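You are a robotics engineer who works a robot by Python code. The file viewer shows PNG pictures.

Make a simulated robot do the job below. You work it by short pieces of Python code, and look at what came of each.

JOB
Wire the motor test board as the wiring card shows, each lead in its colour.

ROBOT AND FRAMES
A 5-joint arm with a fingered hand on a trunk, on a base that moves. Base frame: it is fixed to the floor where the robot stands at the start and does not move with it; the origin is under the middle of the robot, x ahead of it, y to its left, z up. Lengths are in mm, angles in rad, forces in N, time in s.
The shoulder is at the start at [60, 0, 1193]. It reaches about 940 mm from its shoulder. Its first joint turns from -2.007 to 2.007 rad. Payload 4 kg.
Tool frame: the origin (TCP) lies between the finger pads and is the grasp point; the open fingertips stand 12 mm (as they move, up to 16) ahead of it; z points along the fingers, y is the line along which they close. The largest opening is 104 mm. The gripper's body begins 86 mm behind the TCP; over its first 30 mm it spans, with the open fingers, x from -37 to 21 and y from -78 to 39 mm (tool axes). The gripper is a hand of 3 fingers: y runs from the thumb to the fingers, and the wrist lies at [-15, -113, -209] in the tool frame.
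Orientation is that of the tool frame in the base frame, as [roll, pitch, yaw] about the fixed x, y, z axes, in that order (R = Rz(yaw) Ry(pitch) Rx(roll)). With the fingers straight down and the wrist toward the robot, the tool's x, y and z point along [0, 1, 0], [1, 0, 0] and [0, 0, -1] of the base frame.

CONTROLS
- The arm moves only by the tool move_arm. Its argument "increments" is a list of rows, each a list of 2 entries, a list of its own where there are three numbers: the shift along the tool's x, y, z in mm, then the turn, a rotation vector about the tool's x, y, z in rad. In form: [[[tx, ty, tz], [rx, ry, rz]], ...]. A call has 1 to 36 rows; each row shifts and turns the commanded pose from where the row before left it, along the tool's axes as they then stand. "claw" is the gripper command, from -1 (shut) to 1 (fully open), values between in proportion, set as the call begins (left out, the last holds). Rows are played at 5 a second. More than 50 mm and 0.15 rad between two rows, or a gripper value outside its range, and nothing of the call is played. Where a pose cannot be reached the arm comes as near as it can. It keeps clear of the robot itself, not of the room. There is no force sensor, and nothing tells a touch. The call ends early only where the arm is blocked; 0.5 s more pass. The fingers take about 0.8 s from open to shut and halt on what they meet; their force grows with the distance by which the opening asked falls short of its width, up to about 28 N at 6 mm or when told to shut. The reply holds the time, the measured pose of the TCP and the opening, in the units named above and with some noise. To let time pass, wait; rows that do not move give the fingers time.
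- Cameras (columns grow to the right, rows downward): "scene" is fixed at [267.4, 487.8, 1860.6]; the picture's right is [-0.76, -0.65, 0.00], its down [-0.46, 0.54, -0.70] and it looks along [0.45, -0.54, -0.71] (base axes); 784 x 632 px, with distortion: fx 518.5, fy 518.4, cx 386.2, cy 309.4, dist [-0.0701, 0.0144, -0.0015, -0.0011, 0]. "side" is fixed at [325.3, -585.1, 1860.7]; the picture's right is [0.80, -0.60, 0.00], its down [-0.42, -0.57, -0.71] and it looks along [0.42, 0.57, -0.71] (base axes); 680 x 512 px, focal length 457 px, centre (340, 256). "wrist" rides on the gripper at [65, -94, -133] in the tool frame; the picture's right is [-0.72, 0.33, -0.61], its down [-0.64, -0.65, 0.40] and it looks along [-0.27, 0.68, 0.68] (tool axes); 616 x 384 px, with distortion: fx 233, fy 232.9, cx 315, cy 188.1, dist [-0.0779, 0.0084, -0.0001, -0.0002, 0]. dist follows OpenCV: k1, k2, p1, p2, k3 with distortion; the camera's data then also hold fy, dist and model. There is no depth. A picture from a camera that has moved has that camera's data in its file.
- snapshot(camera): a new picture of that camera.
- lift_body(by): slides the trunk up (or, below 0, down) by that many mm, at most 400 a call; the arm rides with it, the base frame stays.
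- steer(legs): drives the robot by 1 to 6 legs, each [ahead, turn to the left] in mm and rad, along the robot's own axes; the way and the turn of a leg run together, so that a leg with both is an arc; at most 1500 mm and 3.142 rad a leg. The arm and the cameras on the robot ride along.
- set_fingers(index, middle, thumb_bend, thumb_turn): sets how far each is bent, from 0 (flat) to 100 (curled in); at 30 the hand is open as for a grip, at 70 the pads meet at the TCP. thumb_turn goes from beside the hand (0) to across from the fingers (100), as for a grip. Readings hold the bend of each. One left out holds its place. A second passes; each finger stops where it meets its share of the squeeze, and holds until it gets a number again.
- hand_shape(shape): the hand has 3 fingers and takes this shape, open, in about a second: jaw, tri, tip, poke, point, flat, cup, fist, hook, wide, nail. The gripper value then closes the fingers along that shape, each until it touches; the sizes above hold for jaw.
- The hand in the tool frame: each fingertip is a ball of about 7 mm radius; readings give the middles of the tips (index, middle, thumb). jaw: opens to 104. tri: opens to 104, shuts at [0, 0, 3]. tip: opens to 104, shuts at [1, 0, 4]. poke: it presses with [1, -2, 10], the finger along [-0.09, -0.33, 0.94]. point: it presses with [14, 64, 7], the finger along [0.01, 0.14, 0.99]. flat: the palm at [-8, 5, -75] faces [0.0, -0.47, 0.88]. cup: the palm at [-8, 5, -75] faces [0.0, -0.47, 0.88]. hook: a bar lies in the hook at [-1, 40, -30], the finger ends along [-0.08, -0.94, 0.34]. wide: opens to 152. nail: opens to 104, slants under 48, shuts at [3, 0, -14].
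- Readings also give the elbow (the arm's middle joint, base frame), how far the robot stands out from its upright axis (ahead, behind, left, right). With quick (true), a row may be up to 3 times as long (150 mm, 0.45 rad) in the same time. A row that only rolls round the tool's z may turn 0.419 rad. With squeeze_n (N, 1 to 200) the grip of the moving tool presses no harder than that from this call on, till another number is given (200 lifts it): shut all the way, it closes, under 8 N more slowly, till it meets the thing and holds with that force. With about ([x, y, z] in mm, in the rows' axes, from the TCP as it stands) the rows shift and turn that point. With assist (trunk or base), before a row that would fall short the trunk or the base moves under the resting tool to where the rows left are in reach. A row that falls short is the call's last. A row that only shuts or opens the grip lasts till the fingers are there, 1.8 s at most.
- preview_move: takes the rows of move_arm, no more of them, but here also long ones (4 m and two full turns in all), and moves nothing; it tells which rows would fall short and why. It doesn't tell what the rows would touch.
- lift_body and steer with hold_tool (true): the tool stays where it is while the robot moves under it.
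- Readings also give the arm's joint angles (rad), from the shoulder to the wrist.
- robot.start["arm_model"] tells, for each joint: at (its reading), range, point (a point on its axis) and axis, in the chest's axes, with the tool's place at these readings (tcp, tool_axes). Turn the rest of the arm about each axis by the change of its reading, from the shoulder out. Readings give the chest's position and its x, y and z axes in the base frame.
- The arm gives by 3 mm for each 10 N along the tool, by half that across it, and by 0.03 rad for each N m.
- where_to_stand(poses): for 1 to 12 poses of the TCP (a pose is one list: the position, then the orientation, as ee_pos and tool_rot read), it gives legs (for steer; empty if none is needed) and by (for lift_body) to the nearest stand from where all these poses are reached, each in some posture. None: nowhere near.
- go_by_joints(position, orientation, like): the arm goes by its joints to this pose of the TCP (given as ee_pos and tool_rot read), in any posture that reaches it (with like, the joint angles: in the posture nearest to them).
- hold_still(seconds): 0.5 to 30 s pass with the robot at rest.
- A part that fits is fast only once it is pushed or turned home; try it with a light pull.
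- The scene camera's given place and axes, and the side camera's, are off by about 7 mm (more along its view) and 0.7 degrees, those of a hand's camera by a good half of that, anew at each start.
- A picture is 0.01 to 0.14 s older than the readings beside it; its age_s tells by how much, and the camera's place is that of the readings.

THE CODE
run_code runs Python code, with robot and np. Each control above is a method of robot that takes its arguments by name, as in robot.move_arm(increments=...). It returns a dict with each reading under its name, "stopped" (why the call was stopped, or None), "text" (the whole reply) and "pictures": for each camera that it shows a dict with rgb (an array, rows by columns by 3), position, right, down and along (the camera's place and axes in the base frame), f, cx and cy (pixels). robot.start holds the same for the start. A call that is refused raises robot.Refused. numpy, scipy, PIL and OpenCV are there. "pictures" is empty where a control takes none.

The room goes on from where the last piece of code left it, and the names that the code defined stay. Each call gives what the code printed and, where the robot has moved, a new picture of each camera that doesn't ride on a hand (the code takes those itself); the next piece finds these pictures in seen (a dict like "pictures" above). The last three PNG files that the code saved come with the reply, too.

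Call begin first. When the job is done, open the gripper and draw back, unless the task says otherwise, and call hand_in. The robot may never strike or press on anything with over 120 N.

Request:
begin()

```text
The code runs in /workdir/runs/start0.
t: 0.0
ee_pos: [387.9, -200.1, 1203.7]
tool_rot: [-3.14, -0.006, 0.976]
width: 103.5
shape: jaw
bend: [30.0, 30.0, 30.0, 97.0]
fingertips: [[6.5, 57.6, 3.7], [-11.2, 59.2, 3.8], [0.8, -58.7, 1.8]]
joint angles: [0.588, -0.304, 0.0, 2.311, 0.0, 0.489, 0.01]
elbow: [4.3, 37.3, 1526.7]
trunk travel left (down, up): [-706.0, 284.0]
robot x, y, heading: [0.2, -4.3, 0.001]
stands out: [452.0, 286.0, 326.0, 326.0]
chest position: [-1.3, 0.6, 1193.8]
chest axes: [[1.0, 0.0, 0.0], [0.0, 1.0, -0.0001], [0.0, 0.0001, 1.0]]
at 0 s; pictures: scene, side
```

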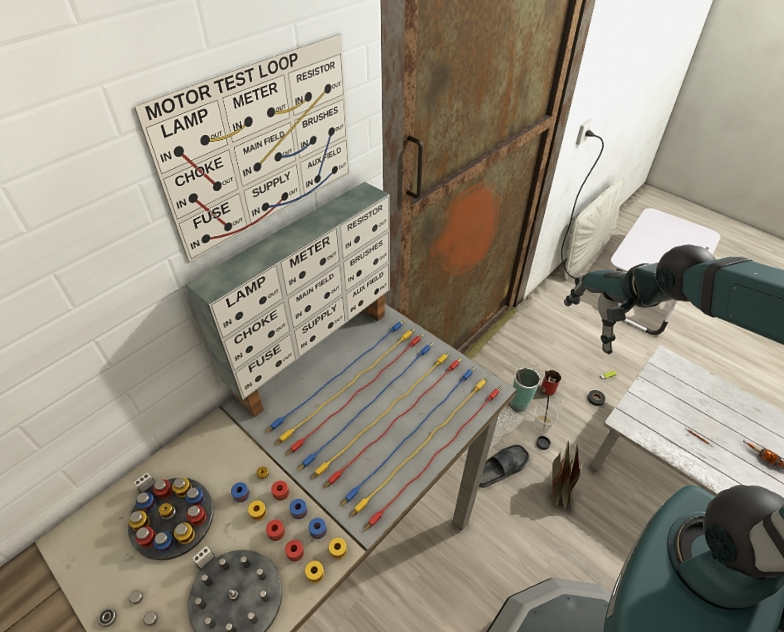

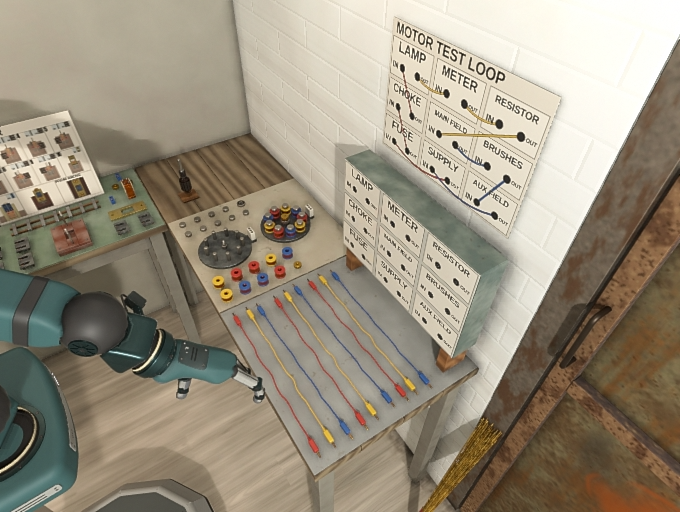

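```python
import numpy as np, cv2, json
from PIL import Image
print(robot.start.keys())
for k,v in robot.start.items():
    if k not in('pictures',): print(k, v)
for c,p in robot.start['pictures'].items():
    print(c,{k:(v if k!='rgb' else v.shape) for k,v in p.items()})
def save(name,rgb,box=None,s=1):
    if box is not None: rgb=rgb[box[1]:box[3],box[0]:box[2]]
    im=cv2.resize(np.ascontiguousarray(rgb),None,fx=s,fy=s,interpolation=cv2.INTER_CUBIC)
    Image.fromarray(im).save(name)
P=robot.start['pictures']
save('a.png',P['scene']['rgb'],(120,20,400,280),4)
save('b.png',P['side']['rgb'],(360,10,580,250),4)
w=robot.snapshot(camera='wrist')
print(w.keys()); print({k:(v if k!='rgb' else v.shape) for k,v in w['pictures']['wrist'].items()})
save('c.png',w['pictures']['wrist']['rgb'],None,2)
```

```text
dict_keys(['stopped', 'text', 't', 'ee_pos', 'tool_rot', 'width', 'shape', 'bend', 'fingertips', 'joint angles', 'elbow', 'trunk travel left (down, up)', 'robot x, y, heading', 'stands out', 'chest position', 'chest axes', 'pictures', 'arm_model'])
stopped None
text t: 0.0
ee_pos: [387.9, -200.1, 1203.7]
tool_rot: [-3.14, -0.006, 0.976]
width: 103.5
shape: jaw
bend: [30.0, 30.0, 30.0, 97.0]
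fingertips: [[6.5, 57.6, 3.7], [-11.2, 59.2, 3.8], [0.8, -58.7, 1.8]]
joint angles: [0.588, -0.304, 0.0, 2.311, 0.0, 0.489, 0.01]
elbow: [4.3, 37.3, 1526.7]
trunk travel left (down, up): [-706.0, 284.0]
robot x, y, heading: [0.2, -4.3, 0.001]
stands out: [452.0, 286.0, 326.0, 326.0]
chest position: [-1.3, 0.6, 1193.8]
chest axes: [[1.0, 0.0, 0.0], [0.0, 1.0, -0.0001], [0.0, 0.0001, 1.0]]
t 0.0
ee_pos [387.9, -200.1, 1203.7]
tool_rot [-3.14, -0.006, 0.976]
width 103.5
shape jaw
bend [30.0, 30.0, 30.0, 97.0]
fingertips [[6.5, 57.6, 3.7], [-11.2, 59.2, 3.8], [0.8, -58.7, 1.8]]
joint angles [0.588, -0.304, 0.0, 2.311, 0.0, 0.489, 0.01]
elbow [4.3, 37.3, 1526.7]
trunk travel left (down, up) [-706.0, 284.0]
robot x, y, heading [0.2, -4.3, 0.001]
stands out [452.0, 286.0, 326.0, 326.0]
chest position [-1.3, 0.6, 1193.8]
chest axes [[1.0, 0.0, 0.0], [0.0, 1.0, -0.0001], [0.0, 0.0001, 1.0]]
arm_model {'at': [0.588, -0.30421, 0.0, 2.31134, 0.0, 0.48869, 0.00977], 'range': [[-1.95477, 1.95477], [-0.31416, 2.70526], [0.0, 0.0], [0.03491, 2.56563], [0.0, 0.0], [-2.00713, 2.00713], [-3.00197, 3.00197]], 'point': [[60.0, -0.1, -99.9], [60.0, -0.1, 0.1], [34.6, 16.8, 97.2], [5.1, 36.5, 335.1], [103.8, -29.3, 320.9], [285.7, -150.5, 219.0], [320.7, -173.9, 163.1]], 'axis': [[0.0, 0.0001, -1.0], [0.5547, 0.832, 0.0], [0.0, 0.0, 0.0], [0.5547, 0.832, 0.0], [0.0, 0.0, 0.0], [0.5547, 0.832, 0.0], [0.5007, -0.3338, -0.7987]], 'slides': [False, False, False, False, False, False, False], 'tcp': [388.7, -200.7, 9.9], 'tool_axes': [[0.5612, 0.8276, 0.006], [0.8277, -0.5612, -0.0001], [0.0032, 0.005, -1.0]]}
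scene {'position': array([ 267.4,  487.8, 1860.6]), 'right': array([-0.7634, -0.6459,  0.    ]), 'down': array([-0.4588,  0.5423, -0.7038]), 'along': array([ 0.4546, -0.5373, -0.7104]), 'f': 518.5, 'cx': 386.2, 'cy': 309.4, 'fy': 518.4, 'dist': array([-0.0701,  0.0144, -0.0015, -0.0011,  0.    ]), 'model': 'radial', 'age_s': 0.02, 'rgb': (632, 784, 3)}
wrist {'position': array([ 345.8,  -94. , 1335.7]), 'right': array([-0.1365, -0.7808,  0.6097]), 'down': array([-0.8993, -0.1604, -0.4068]), 'along': array([ 0.4154, -0.6038, -0.6803]), 'f': 233.0, 'cx': 315.0, 'cy': 188.1, 'fy': 232.9, 'dist': array([-0.0779,  0.0084, -0.0001, -0.0002,  0.    ]), 'model': 'radial', 'age_s': 0.033, 'rgb': (384, 616, 3)}
side {'position': array([ 325.3, -585.1, 1860.7]), 'right': array([ 0.8015, -0.598 ,  0.    ]), 'down': array([-0.4239, -0.5682, -0.7053]), 'along': array([ 0.4218,  0.5653, -0.7089]), 'f': 456.6, 'cx': 340.0, 'cy': 256.0, 'age_s': 0.037, 'rgb': (512, 680, 3)}
dict_keys(['stopped', 'text', 'taken', 'pictures'])
{'position': array([ 345.8,  -94. , 1335.7]), 'right': array([-0.1365, -0.7808,  0.6097]), 'down': array([-0.8993, -0.1604, -0.4068]), 'along': array([ 0.4154, -0.6038, -0.6803]), 'f': 233.0, 'cx': 315.0, 'cy': 188.1, 'fy': 232.9, 'dist': array([-0.0779,  0.0084, -0.0001, -0.0002,  0.    ]), 'model': 'radial', 'age_s': 0.033, 'rgb': (384, 616, 3)}
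at 0 s; pictures: a.png, b.png, c.png
```

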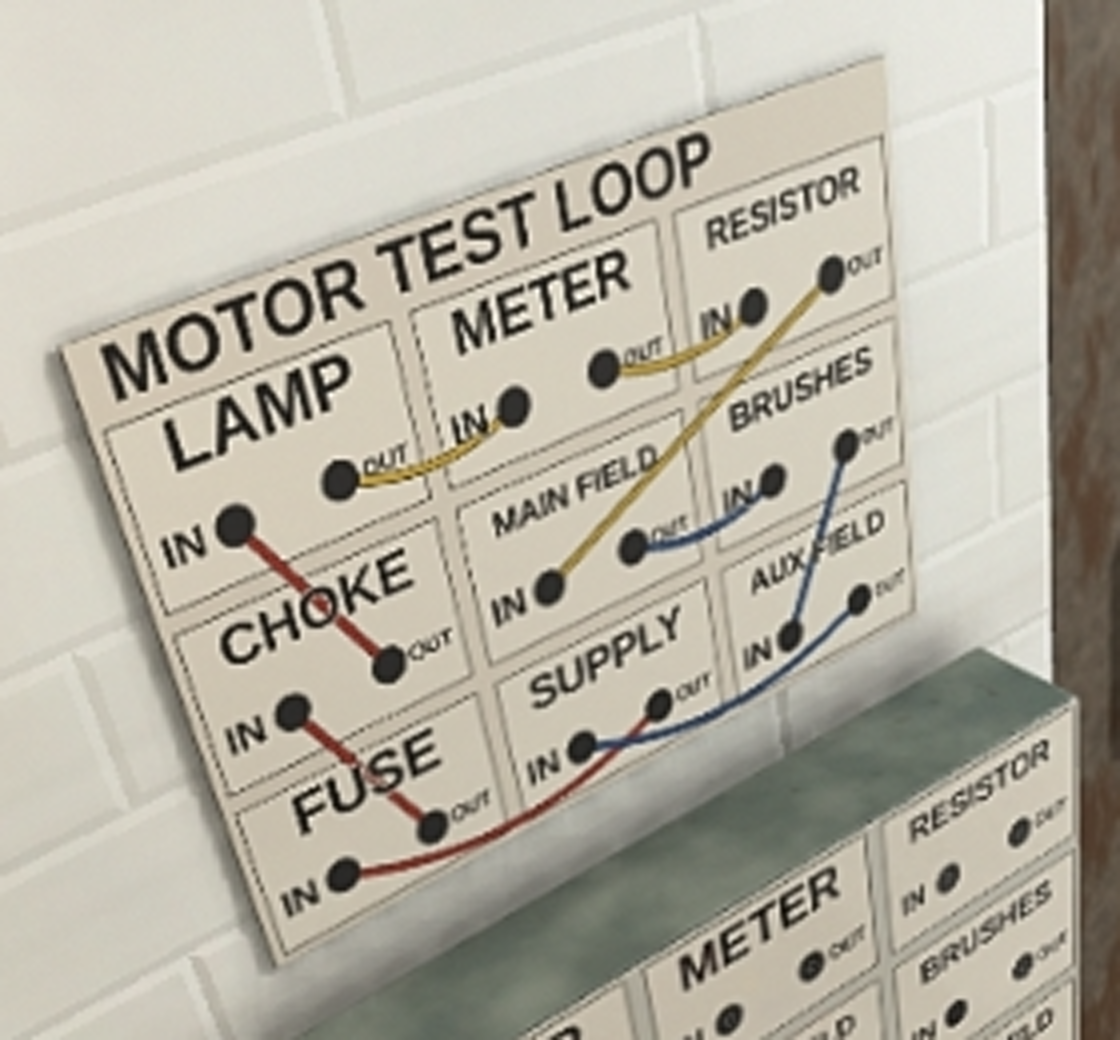

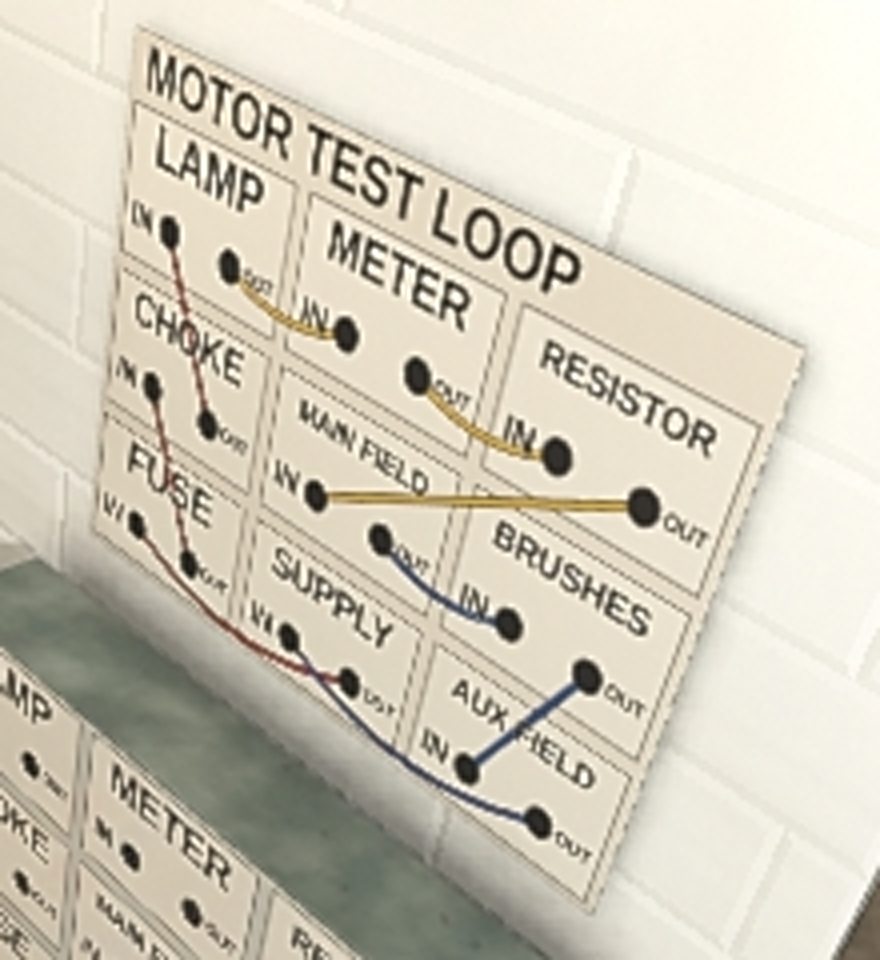

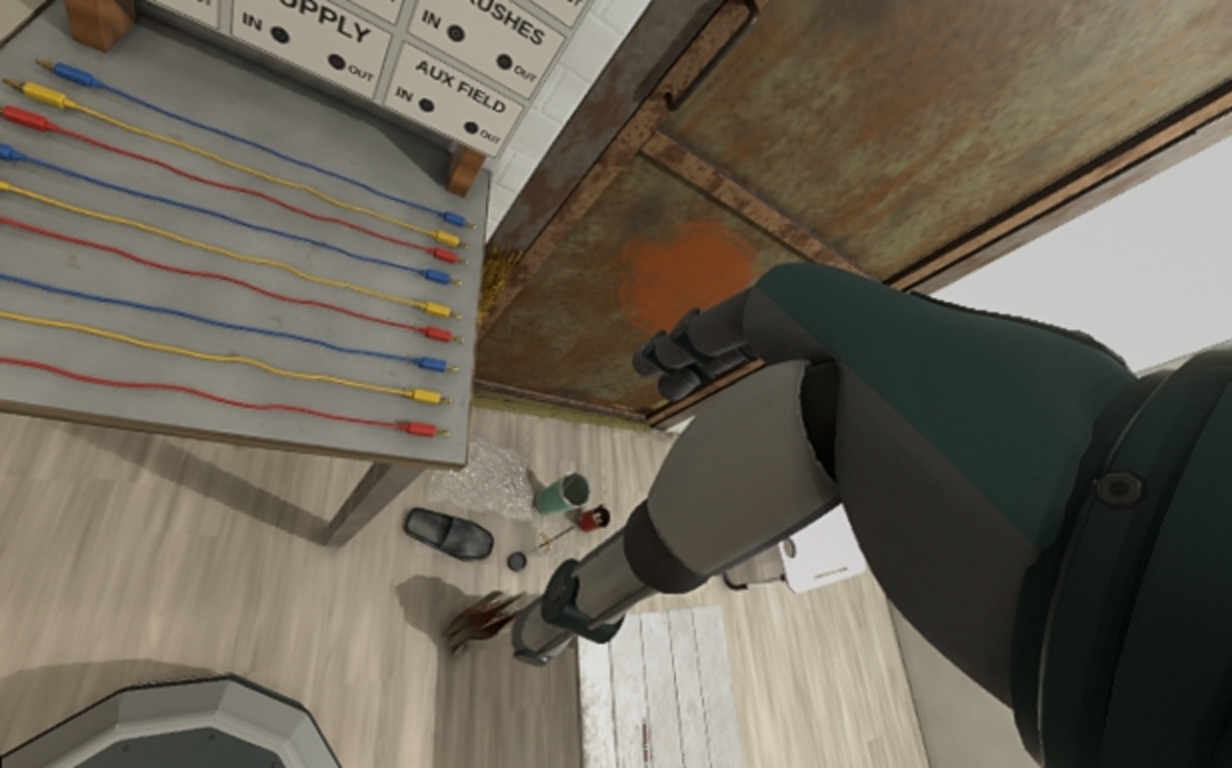

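```python
save('a.png',P['scene']['rgb'],(180,170,420,430),5)
save('b.png',P['side']['rgb'],(330,135,520,385),5)
save('c.png',P['scene']['rgb'],(240,300,530,560),4)
```

```text
at 0 s; pictures: a.png, b.png, c.png
```

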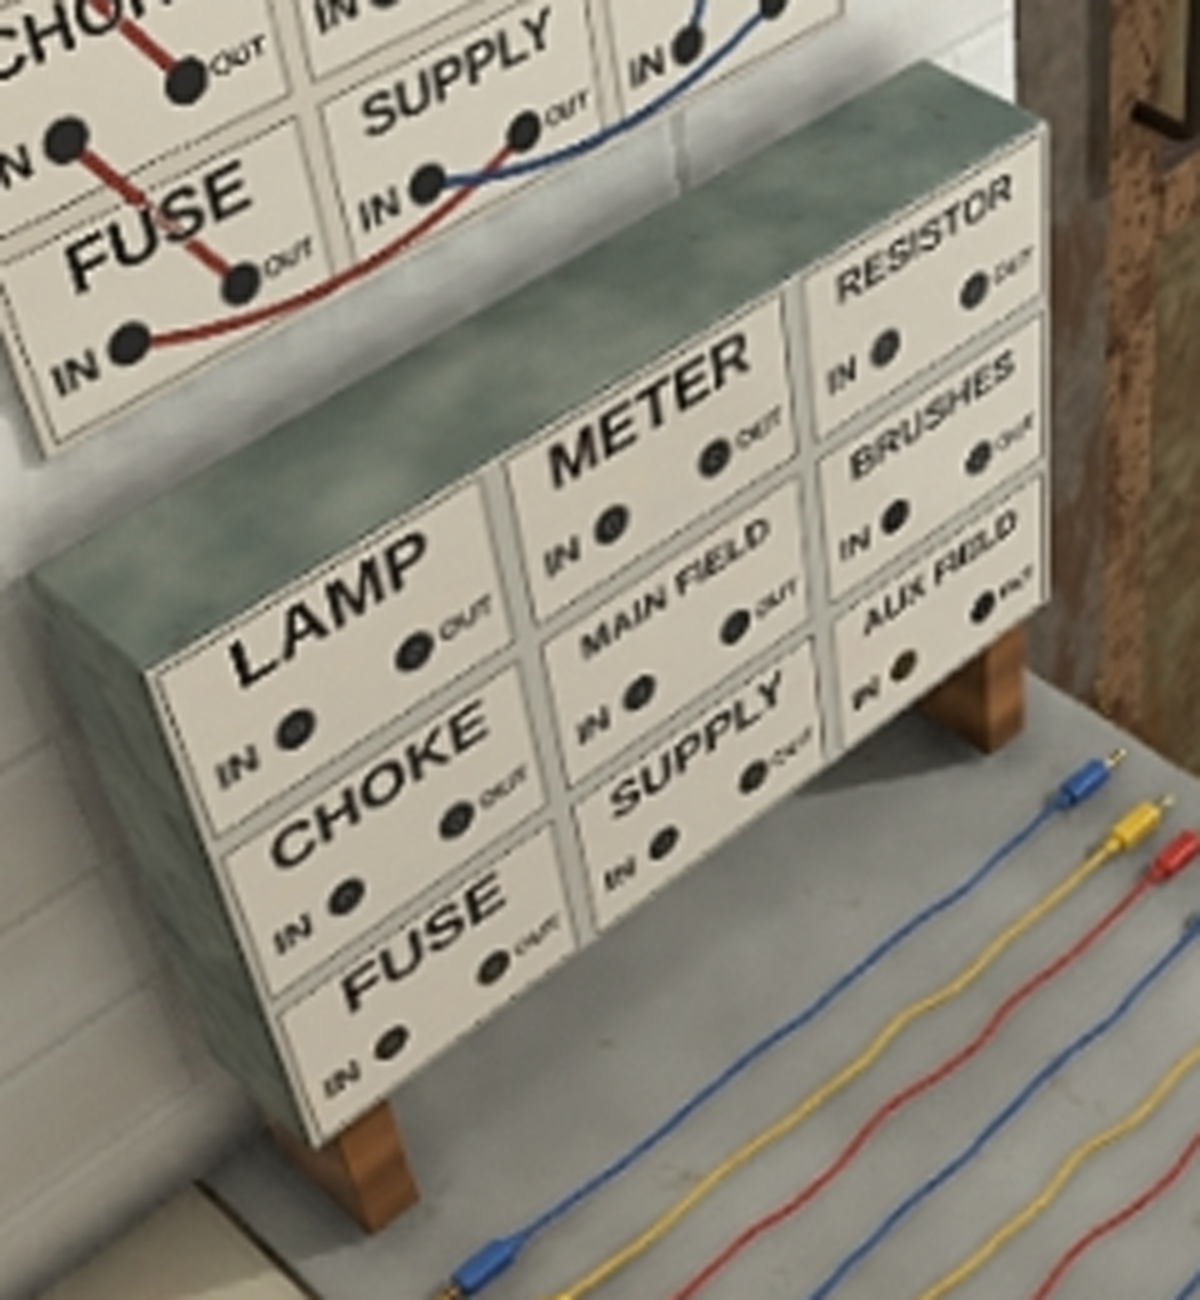

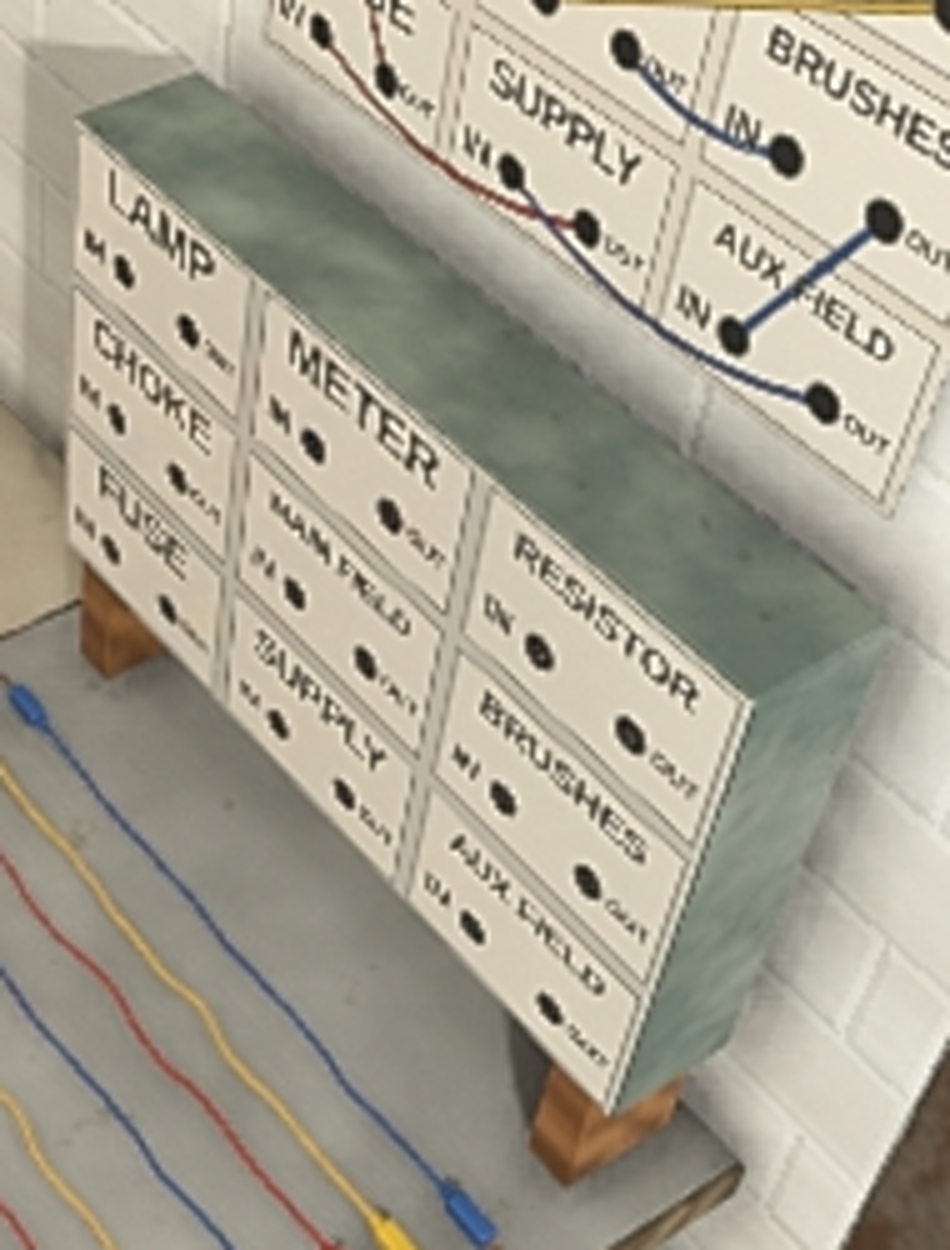

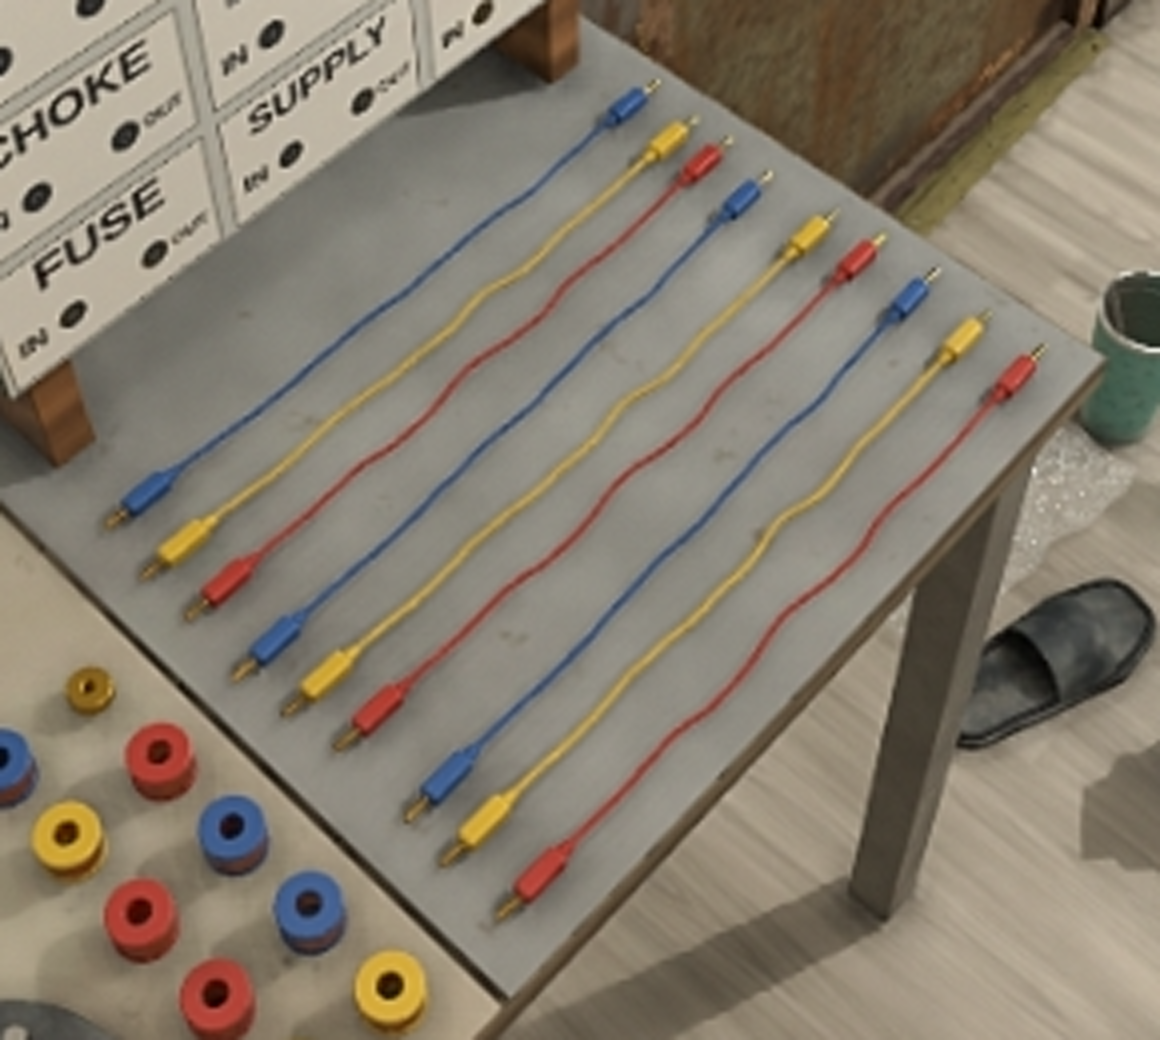

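```python
save('a.png',P['side']['rgb'],(210,250,490,490),5)
```

```text
at 0 s; pictures: a.png
```

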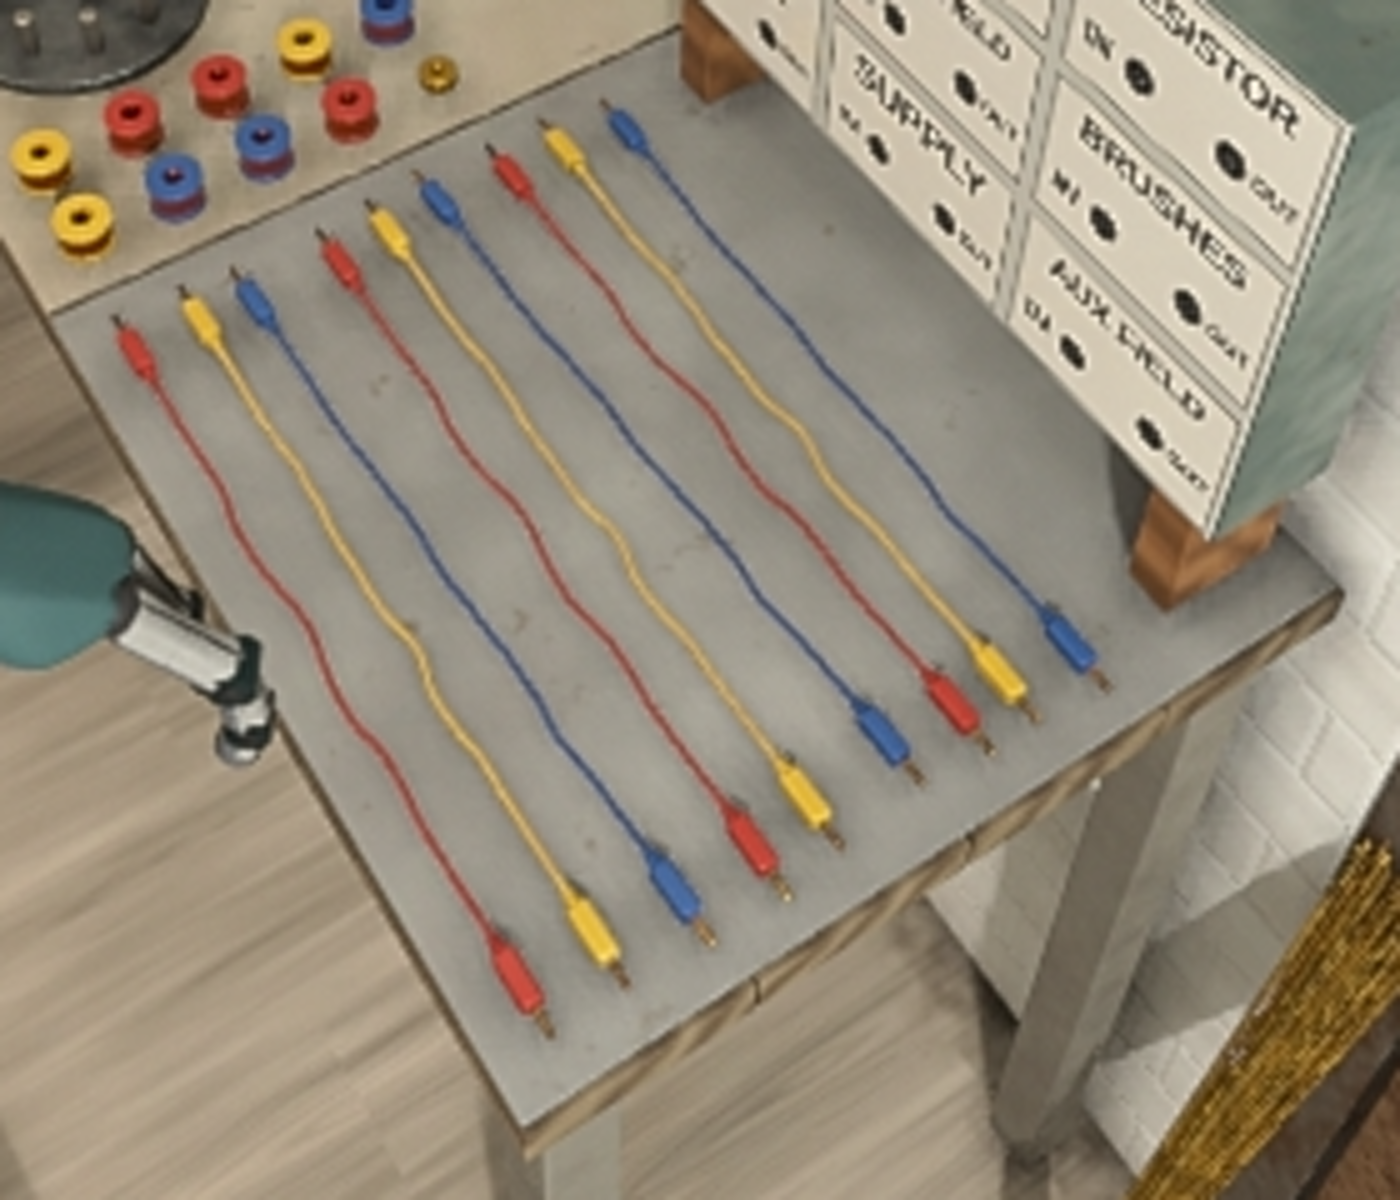

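```python
from scipy.spatial.transform import Rotation as Rot
from scipy.optimize import least_squares
np.set_printoptions(precision=3,suppress=True,linewidth=160)
def Kof(c): return np.array([[c['f'],0,c['cx']],[0,c.get('fy',c['f']),c['cy']],[0,0,1.]])
def Dof(c): return np.array(c.get('dist',np.zeros(5)),float)
def Rc(c): 
    M=np.array([c['right'],c['down'],c['along']],float).T
    u,s,vt=np.linalg.svd(M); return u@vt
def ray(c,uv):
    p=cv2.undistortPointsIter(np.array(uv,float).reshape(-1,1,2),Kof(c),Dof(c),None,None,(3,100,1e-9)).reshape(-1,2)
    d=np.c_[p,np.ones(len(p))]@Rc(c).T
    d/=np.linalg.norm(d,axis=1)[:,None]
    return d[0] if np.ndim(uv)==1 else d
def proj(c,X):
    X=np.array(X,float); q=(X.reshape(-1,3)-c['position'])@Rc(c)
    p,_=cv2.projectPoints(q,np.zeros(3),np.zeros(3),Kof(c),Dof(c))
    p=p.reshape(-1,2); return p[0] if X.ndim==1 else p
def tri(obs):
    A=np.zeros((3,3));b=np.zeros(3)
    for c,uv in obs:
        d=ray(c,uv);M=np.eye(3)-np.outer(d,d);A+=M;b+=M@c['position']
    X=np.linalg.solve(A,b)
    return X,[round(float(np.linalg.norm(proj(c,X)-uv)),2) for c,uv in obs]
def onplane(c,uv,ax,val):
    d=ray(c,uv); t=(val-c['position'][ax])/d[...,ax]; return c['position']+d*np.expand_dims(t,-1)
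def un(p,box,s): return (np.array(p,float)+0.5)/s-0.5+np.array(box[:2])
names=['LAMP','METER','RES','CHOKE','MAIN','BRUSH','FUSE','SUPPLY','AUX']
sn=[n+'_'+e for n in names for e in('IN','OUT')]
sc=[(295,729),(413,651),(611,524),(714,458),(884,349),(974,290),(346,896),(456,820),(639,693),(735,627),(895,516),(978,457),(391,1042),(493,968),(663,843),(753,778),(903,665),(982,607)]
sd=[(124,271),(189,331),(313,445),(389,516),(539,653),(630,736),(117,419),(178,479),(294,593),(365,663),(503,798),(587,882),(111,549),(168,608),(279,723),(345,794),(472,927),(549,1008)]
S0={}
for n,a,b in zip(sn,sc,sd):
    X,e=tri([(P['scene'],un(a,(180,170),5)),(P['side'],un(b,(330,135),5))]);S0[n]=X;print(n,X,e)
pl_sc=[(145,493),(182,542),(226,582),(275,640),(326,676),(378,709),(447,777),(484,820),(540,874),(627,104),(670,139),(702,163),(742,198),(808,235),(856,260),(908,297),(963,338),(1016,376)]
pl_sd=[(627,128),(564,149),(513,176),(439,201),(390,230),(341,264),(254,301),(201,319),(135,353),(1071,644),(1000,673),(954,703),(883,735),(805,795),(752,843),(675,887),(594,931),(518,980)]
for a,b in zip(pl_sc,pl_sd):
    X,e=tri([(P['scene'],un(a,(240,300),4)),(P['side'],un(b,(210,250),5))]);print(X,e)
for a,b in [((1102,358),(525,1128)),((505,997),(52,315))]:
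    print('table',tri([(P['scene'],un(a,(240,300),4)),(P['side'],un(b,(210,250),5))]))
for a,b in [((147,668),(80,122)),((1045,122),(750,700)),((315,1147),(68,545)),((1047,602),(610,1113)),((925,60),(893,630))]:
    print('board',tri([(P['scene'],un(a,(180,170),5)),(P['side'],un(b,(330,135),5))]))
```

```text
LAMP_IN [ 919.731  148.995 1156.557] [0.65, 0.48]
LAMP_OUT [ 917.065   92.197 1156.142] [1.2, 0.94]
METER_IN [ 910.85    -8.705 1156.345] [1.72, 1.5]
METER_OUT [ 907.593  -65.488 1155.914] [2.11, 1.94]
RES_IN [ 902.582 -166.693 1155.061] [2.56, 2.62]
RES_OUT [ 898.781 -223.419 1156.185] [2.87, 3.12]
CHOKE_IN [ 917.937  148.661 1059.401] [0.9, 0.68]
CHOKE_OUT [ 914.969   91.981 1059.009] [1.19, 0.94]
MAIN_IN [ 908.996   -8.62  1059.501] [1.69, 1.47]
MAIN_OUT [ 905.861  -65.192 1059.248] [1.93, 1.77]
BRUSH_IN [ 900.283 -166.125 1059.425] [2.34, 2.38]
BRUSH_OUT [ 897.323 -222.834 1059.292] [2.81, 3.01]
FUSE_IN [916.097 148.576 963.471] [0.87, 0.66]
FUSE_OUT [912.911  92.431 963.417] [1.02, 0.81]
SUPPLY_IN [908.177  -8.396 962.384] [1.45, 1.26]
SUPPLY_OUT [904.966 -65.041 961.384] [1.78, 1.63]
AUX_IN [ 898.933 -165.727  962.878] [2.4, 2.42]
AUX_OUT [ 895.546 -221.841  963.097] [2.64, 2.8]
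[866.425 162.938 853.585] [0.88, 0.66]
[826.229 171.006 854.514] [0.96, 0.72]
[790.112 171.964 853.702] [0.84, 0.63]
[743.572 179.673 856.204] [0.75, 0.55]
[708.226 177.099 857.22 ] [0.48, 0.35]
[673.667 172.812 857.05 ] [0.84, 0.62]
[620.5   177.542 858.952] [0.78, 0.58]
[590.446 182.758 860.588] [0.8, 0.59]
[551.183 185.017 858.924] [0.97, 0.71]
[ 844.068 -243.318  853.205] [2.7, 2.91]
[ 802.464 -235.446  856.44 ] [2.32, 2.48]
[ 774.434 -233.527  855.152] [2.36, 2.53]
[ 736.081 -226.022  856.086] [2.53, 2.71]
[ 686.19  -227.819  857.373] [2.41, 2.6]
[ 651.989 -231.217  856.95 ] [2.44, 2.65]
[ 610.725 -227.196  858.34 ] [2.48, 2.71]
[ 568.598 -222.256  859.395] [2.21, 2.42]
[ 529.49  -219.757  858.554] [2.31, 2.54]
table (array([ 498.615, -270.125,  850.181]), [2.45, 2.85])
table (array([526.744, 239.42 , 853.978]), [0.51, 0.35])
board (array([ 925.551,  194.598, 1219.429]), [0.79, 0.56])
board (array([ 897.204, -271.125, 1221.416]), [3.06, 3.56])
board (array([920.894, 194.57 , 929.552]), [1.2, 0.88])
board (array([ 893.256, -269.693,  934.269]), [2.36, 2.61])
board (array([ 974.845, -277.937, 1218.465]), [3.21, 3.74])
at 0 s; pictures: none, as the robot has not moved
```

```python
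AM=robot.start['arm_model']
JI=[0,1,3,5,6]
Q0=np.array(AM['at'])[JI]; JP=np.array(AM['point'])[JI]; JA=np.array(AM['axis'])[JI]; JA/=np.linalg.norm(JA,axis=1)[:,None]
QR=np.array(AM['range'])[JI]
def orth(M):
    u,s,vt=np.linalg.svd(M); return u@vt
T0p=np.array(AM['tcp']); T0R=orth(np.array(AM['tool_axes']).T)
def rv(v): return cv2.Rodrigues(np.array(v,float))[0]
def lg(R): return Rot.from_matrix(R).as_rotvec()
def fk_chest(q,full=False):
    R=np.eye(3);t=np.zeros(3);pts=[]
    for i in range(5):
        pts.append(R@JP[i]+t)
        Ri=rv(JA[i]*(q[i]-Q0[i])); ti=JP[i]-Ri@JP[i]
        t=R@ti+t;R=R@Ri
    if full: return R@T0p+t,R@T0R,pts
    return R@T0p+t,R@T0R
def rpy2R(e): return Rot.from_euler('xyz',e).as_matrix()
def R2rpy(R): return Rot.from_matrix(R).as_euler('xyz')
LOG=[]
def show(r):
    print('pos',r['ee_pos'],'rot',r['tool_rot'],'w',r['width'],'q',r['joint angles'],'base',r['robot x, y, heading'],'chest',r['chest position'],'stop',r['stopped'])
for i in range(8):
    r=robot.hold_still(seconds=0.5); show(r); print(r['chest axes'],r['fingertips'])
print(r['text'])
print(fk_chest(Q0))
w=robot.snapshot(camera='wrist'); print(w['text'],w['taken'])
```

```text
pos [387.9, -200.1, 1203.7] rot [-3.14, -0.006, 0.976] w 103.5 q [0.588, -0.304, 0.0, 2.311, 0.0, 0.489, 0.01] base [0.2, -4.3, 0.001] chest [-1.3, 0.6, 1193.8] stop None
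[[1.0, 0.0, 0.0], [0.0, 1.0, -0.0001], [0.0, 0.0001, 1.0]] [[6.5, 57.6, 3.7], [-11.2, 59.2, 3.8], [0.8, -58.7, 1.8]]
pos [387.9, -200.1, 1203.7] rot [-3.14, -0.006, 0.976] w 103.5 q [0.588, -0.304, 0.0, 2.311, 0.0, 0.489, 0.01] base [0.2, -4.3, 0.001] chest [-1.3, 0.6, 1193.8] stop None
[[1.0, 0.0, 0.0], [0.0, 1.0, -0.0001], [0.0, 0.0001, 1.0]] [[6.5, 57.6, 3.7], [-11.2, 59.2, 3.8], [0.8, -58.7, 1.8]]
pos [387.9, -200.1, 1203.7] rot [-3.14, -0.006, 0.976] w 103.5 q [0.588, -0.304, 0.0, 2.311, 0.0, 0.489, 0.01] base [0.2, -4.3, 0.001] chest [-1.3, 0.6, 1193.8] stop None
[[1.0, 0.0, 0.0], [0.0, 1.0, -0.0001], [0.0, 0.0001, 1.0]] [[6.5, 57.6, 3.7], [-11.2, 59.2, 3.8], [0.8, -58.7, 1.8]]
pos [387.9, -200.1, 1203.7] rot [-3.14, -0.006, 0.976] w 103.5 q [0.588, -0.304, 0.0, 2.311, 0.0, 0.489, 0.01] base [0.2, -4.3, 0.001] chest [-1.3, 0.6, 1193.8] stop None
[[1.0, 0.0, 0.0], [0.0, 1.0, -0.0001], [0.0, 0.0001, 1.0]] [[6.5, 57.6, 3.7], [-11.2, 59.2, 3.8], [0.8, -58.7, 1.8]]
pos [387.9, -200.1, 1203.7] rot [-3.14, -0.006, 0.976] w 103.5 q [0.588, -0.304, 0.0, 2.311, 0.0, 0.489, 0.01] base [0.2, -4.3, 0.001] chest [-1.3, 0.6, 1193.8] stop None
[[1.0, 0.0, 0.0], [0.0, 1.0, -0.0001], [0.0, 0.0001, 1.0]] [[6.5, 57.6, 3.7], [-11.2, 59.2, 3.8], [0.8, -58.7, 1.8]]
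pos [387.9, -200.1, 1203.7] rot [-3.14, -0.006, 0.976] w 103.5 q [0.588, -0.304, 0.0, 2.311, 0.0, 0.489, 0.01] base [0.2, -4.3, 0.001] chest [-1.3, 0.6, 1193.8] stop None
[[1.0, 0.0, 0.0], [0.0, 1.0, -0.0001], [0.0, 0.0001, 1.0]] [[6.5, 57.6, 3.7], [-11.2, 59.2, 3.8], [0.8, -58.7, 1.8]]
pos [387.9, -200.1, 1203.7] rot [-3.14, -0.006, 0.976] w 103.5 q [0.588, -0.304, 0.0, 2.311, 0.0, 0.489, 0.01] base [0.2, -4.3, 0.001] chest [-1.3, 0.6, 1193.8] stop None
[[1.0, 0.0, 0.0], [0.0, 1.0, -0.0001], [0.0, 0.0001, 1.0]] [[6.5, 57.6, 3.7], [-11.2, 59.2, 3.8], [0.8, -58.7, 1.8]]
pos [387.9, -200.1, 1203.7] rot [-3.14, -0.006, 0.976] w 103.5 q [0.588, -0.304, 0.0, 2.311, 0.0, 0.489, 0.01] base [0.2, -4.3, 0.001] chest [-1.3, 0.6, 1193.8] stop None
[[1.0, 0.0, 0.0], [0.0, 1.0, -0.0001], [0.0, 0.0001, 1.0]] [[6.5, 57.6, 3.7], [-11.2, 59.2, 3.8], [0.8, -58.7, 1.8]]
t: 4.1
ee_pos: [387.9, -200.1, 1203.7]
tool_rot: [-3.14, -0.006, 0.976]
width: 103.5
shape: jaw
bend: [30.0, 30.0, 30.0, 97.0]
fingertips: [[6.5, 57.6, 3.7], [-11.2, 59.2, 3.8], [0.8, -58.7, 1.8]]
joint angles: [0.588, -0.304, 0.0, 2.311, 0.0, 0.489, 0.01]
elbow: [4.3, 37.3, 1526.7]
trunk travel left (down, up): [-706.0, 284.0]
robot x, y, heading: [0.2, -4.3, 0.001]
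stands out: [452.0, 286.0, 326.0, 326.0]
chest position: [-1.3, 0.6, 1193.8]
chest axes: [[1.0, 0.0, 0.0], [0.0, 1.0, -0.0001], [0.0, 0.0001, 1.0]]
(array([ 388.7, -200.7,    9.9]), array([[ 0.561,  0.828,  0.003],
       [ 0.828, -0.561,  0.005],
       [ 0.006, -0.   , -1.   ]]))
taken
at 4 s; pictures: scene, side
```

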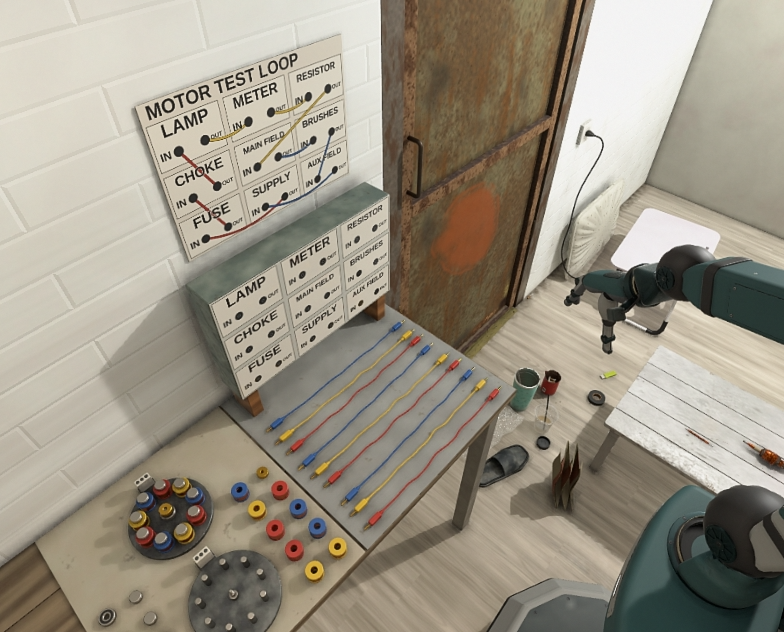

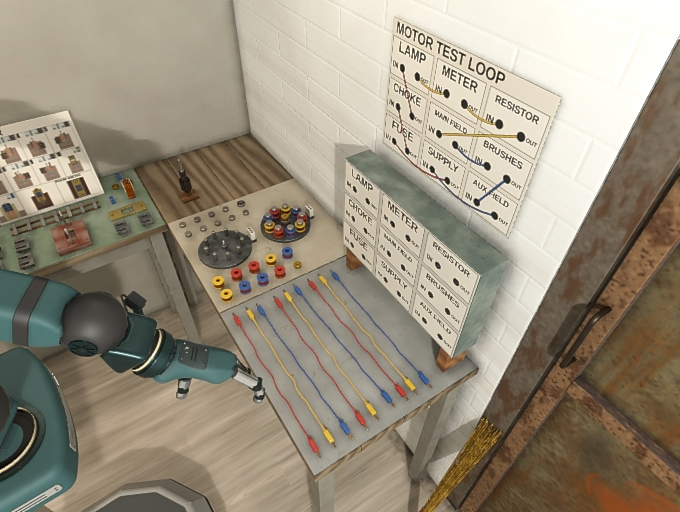

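```python
Z=[[[0,0,0],[0,0,0]]]
def wsnap(): return robot.snapshot(camera='wrist')['pictures']['wrist']
def snap(c): return robot.snapshot(camera=c)['pictures'][c]
def crop(rgb,box,s): return cv2.resize(np.ascontiguousarray(rgb[box[1]:box[3],box[0]:box[2]]),None,fx=s,fy=s,interpolation=cv2.INTER_CUBIC)
rows=[];rows2=[]
for sh in ['jaw','tri','tip','nail']:
    r=robot.hand_shape(shape=sh)
    ims=[];ims2=[]
    for cl in [-0.5,-0.75,-1]:
        r=robot.move_arm(increments=Z*3,claw=cl)
        print(sh,cl,r['width'],r['bend'],r['fingertips'],r['ee_pos'],list(r['pictures'].keys()))
        w=wsnap(); ims.append(crop(w['rgb'],(240,130,440,300),2))
        if cl==-0.75:
            ims2=np.hstack([crop(snap('scene')['rgb'],(550,240,690,360),3),crop(snap('side')['rgb'],(140,310,280,430),3)])
    rows.append(np.hstack(ims));rows2.append(ims2)
Image.fromarray(np.vstack(rows)).save('a.png');Image.fromarray(np.vstack(rows2)).save('b.png')
r=robot.hand_shape(shape='jaw')
```

```text
jaw -0.5 24.9 [60.0, 60.0, 60.0, 100.0] [[5.8, 20.1, 4.3], [-10.6, 20.0, 3.9], [0.2, -21.0, 2.5]] [387.9, -200.1, 1203.7] []
jaw -0.75 12.2 [65.0, 65.0, 65.0, 100.0] [[6.2, 13.5, 4.1], [-11.8, 12.8, 3.9], [-0.4, -14.6, 2.7]] [387.9, -200.1, 1203.7] []
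jaw -1 0.0 [70.0, 72.0, 71.0, 100.0] [[7.4, 2.9, 4.2], [-8.7, 1.2, 1.7], [0.6, -1.9, 1.1]] [387.9, -200.1, 1203.7] []
tri -0.5 25.4 [60.0, 60.0, 61.0, 100.0] [[9.0, 20.1, 3.9], [-9.0, 19.2, 4.3], [-0.3, -20.7, 3.2]] [387.9, -200.1, 1203.7] []
tri -0.75 12.1 [65.0, 66.0, 65.0, 100.0] [[8.3, 12.7, 2.9], [-8.8, 11.7, 3.6], [0.0, -10.5, 2.0]] [387.9, -200.1, 1203.7] []
tri -1 0.1 [71.0, 72.0, 73.0, 100.0] [[9.1, 2.1, 3.6], [-8.0, 2.6, 2.1], [0.3, -1.9, 0.5]] [387.9, -200.1, 1203.7] []
tip -0.5 26.1 [60.0, 93.0, 61.0, 100.0] [[0.1, 19.5, 3.4], [-9.7, -2.4, -47.2], [-0.6, -21.0, 3.3]] [387.9, -200.1, 1203.7] []
tip -0.75 9.6 [66.0, 93.0, 67.0, 100.0] [[1.4, 12.5, 3.6], [-9.7, -2.4, -47.2], [-0.4, -13.2, 3.1]] [387.9, -200.1, 1203.7] []
tip -1 0.1 [70.0, 96.0, 70.0, 100.0] [[1.3, 4.2, 3.8], [-9.7, -3.0, -52.0], [-3.0, -2.5, 1.9]] [387.9, -200.1, 1203.7] []
nail -0.5 26.1 [71.0, 93.0, 50.0, 100.0] [[2.8, 20.0, -14.2], [-9.2, -4.2, -47.0], [1.9, -21.4, -14.1]] [387.9, -200.1, 1203.7] []
nail -0.75 13.0 [73.0, 93.0, 50.0, 100.0] [[3.2, 13.6, -13.9], [-9.2, -4.2, -47.0], [1.5, -14.3, -15.1]] [387.9, -200.1, 1203.7] []
nail -1 0.1 [77.0, 96.0, 52.0, 100.0] [[4.2, 3.4, -14.1], [-8.4, -3.6, -52.3], [1.9, -5.9, -15.9]] [387.9, -200.1, 1203.7] []
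at 29 s; pictures: scene, side, a.png, b.png
```

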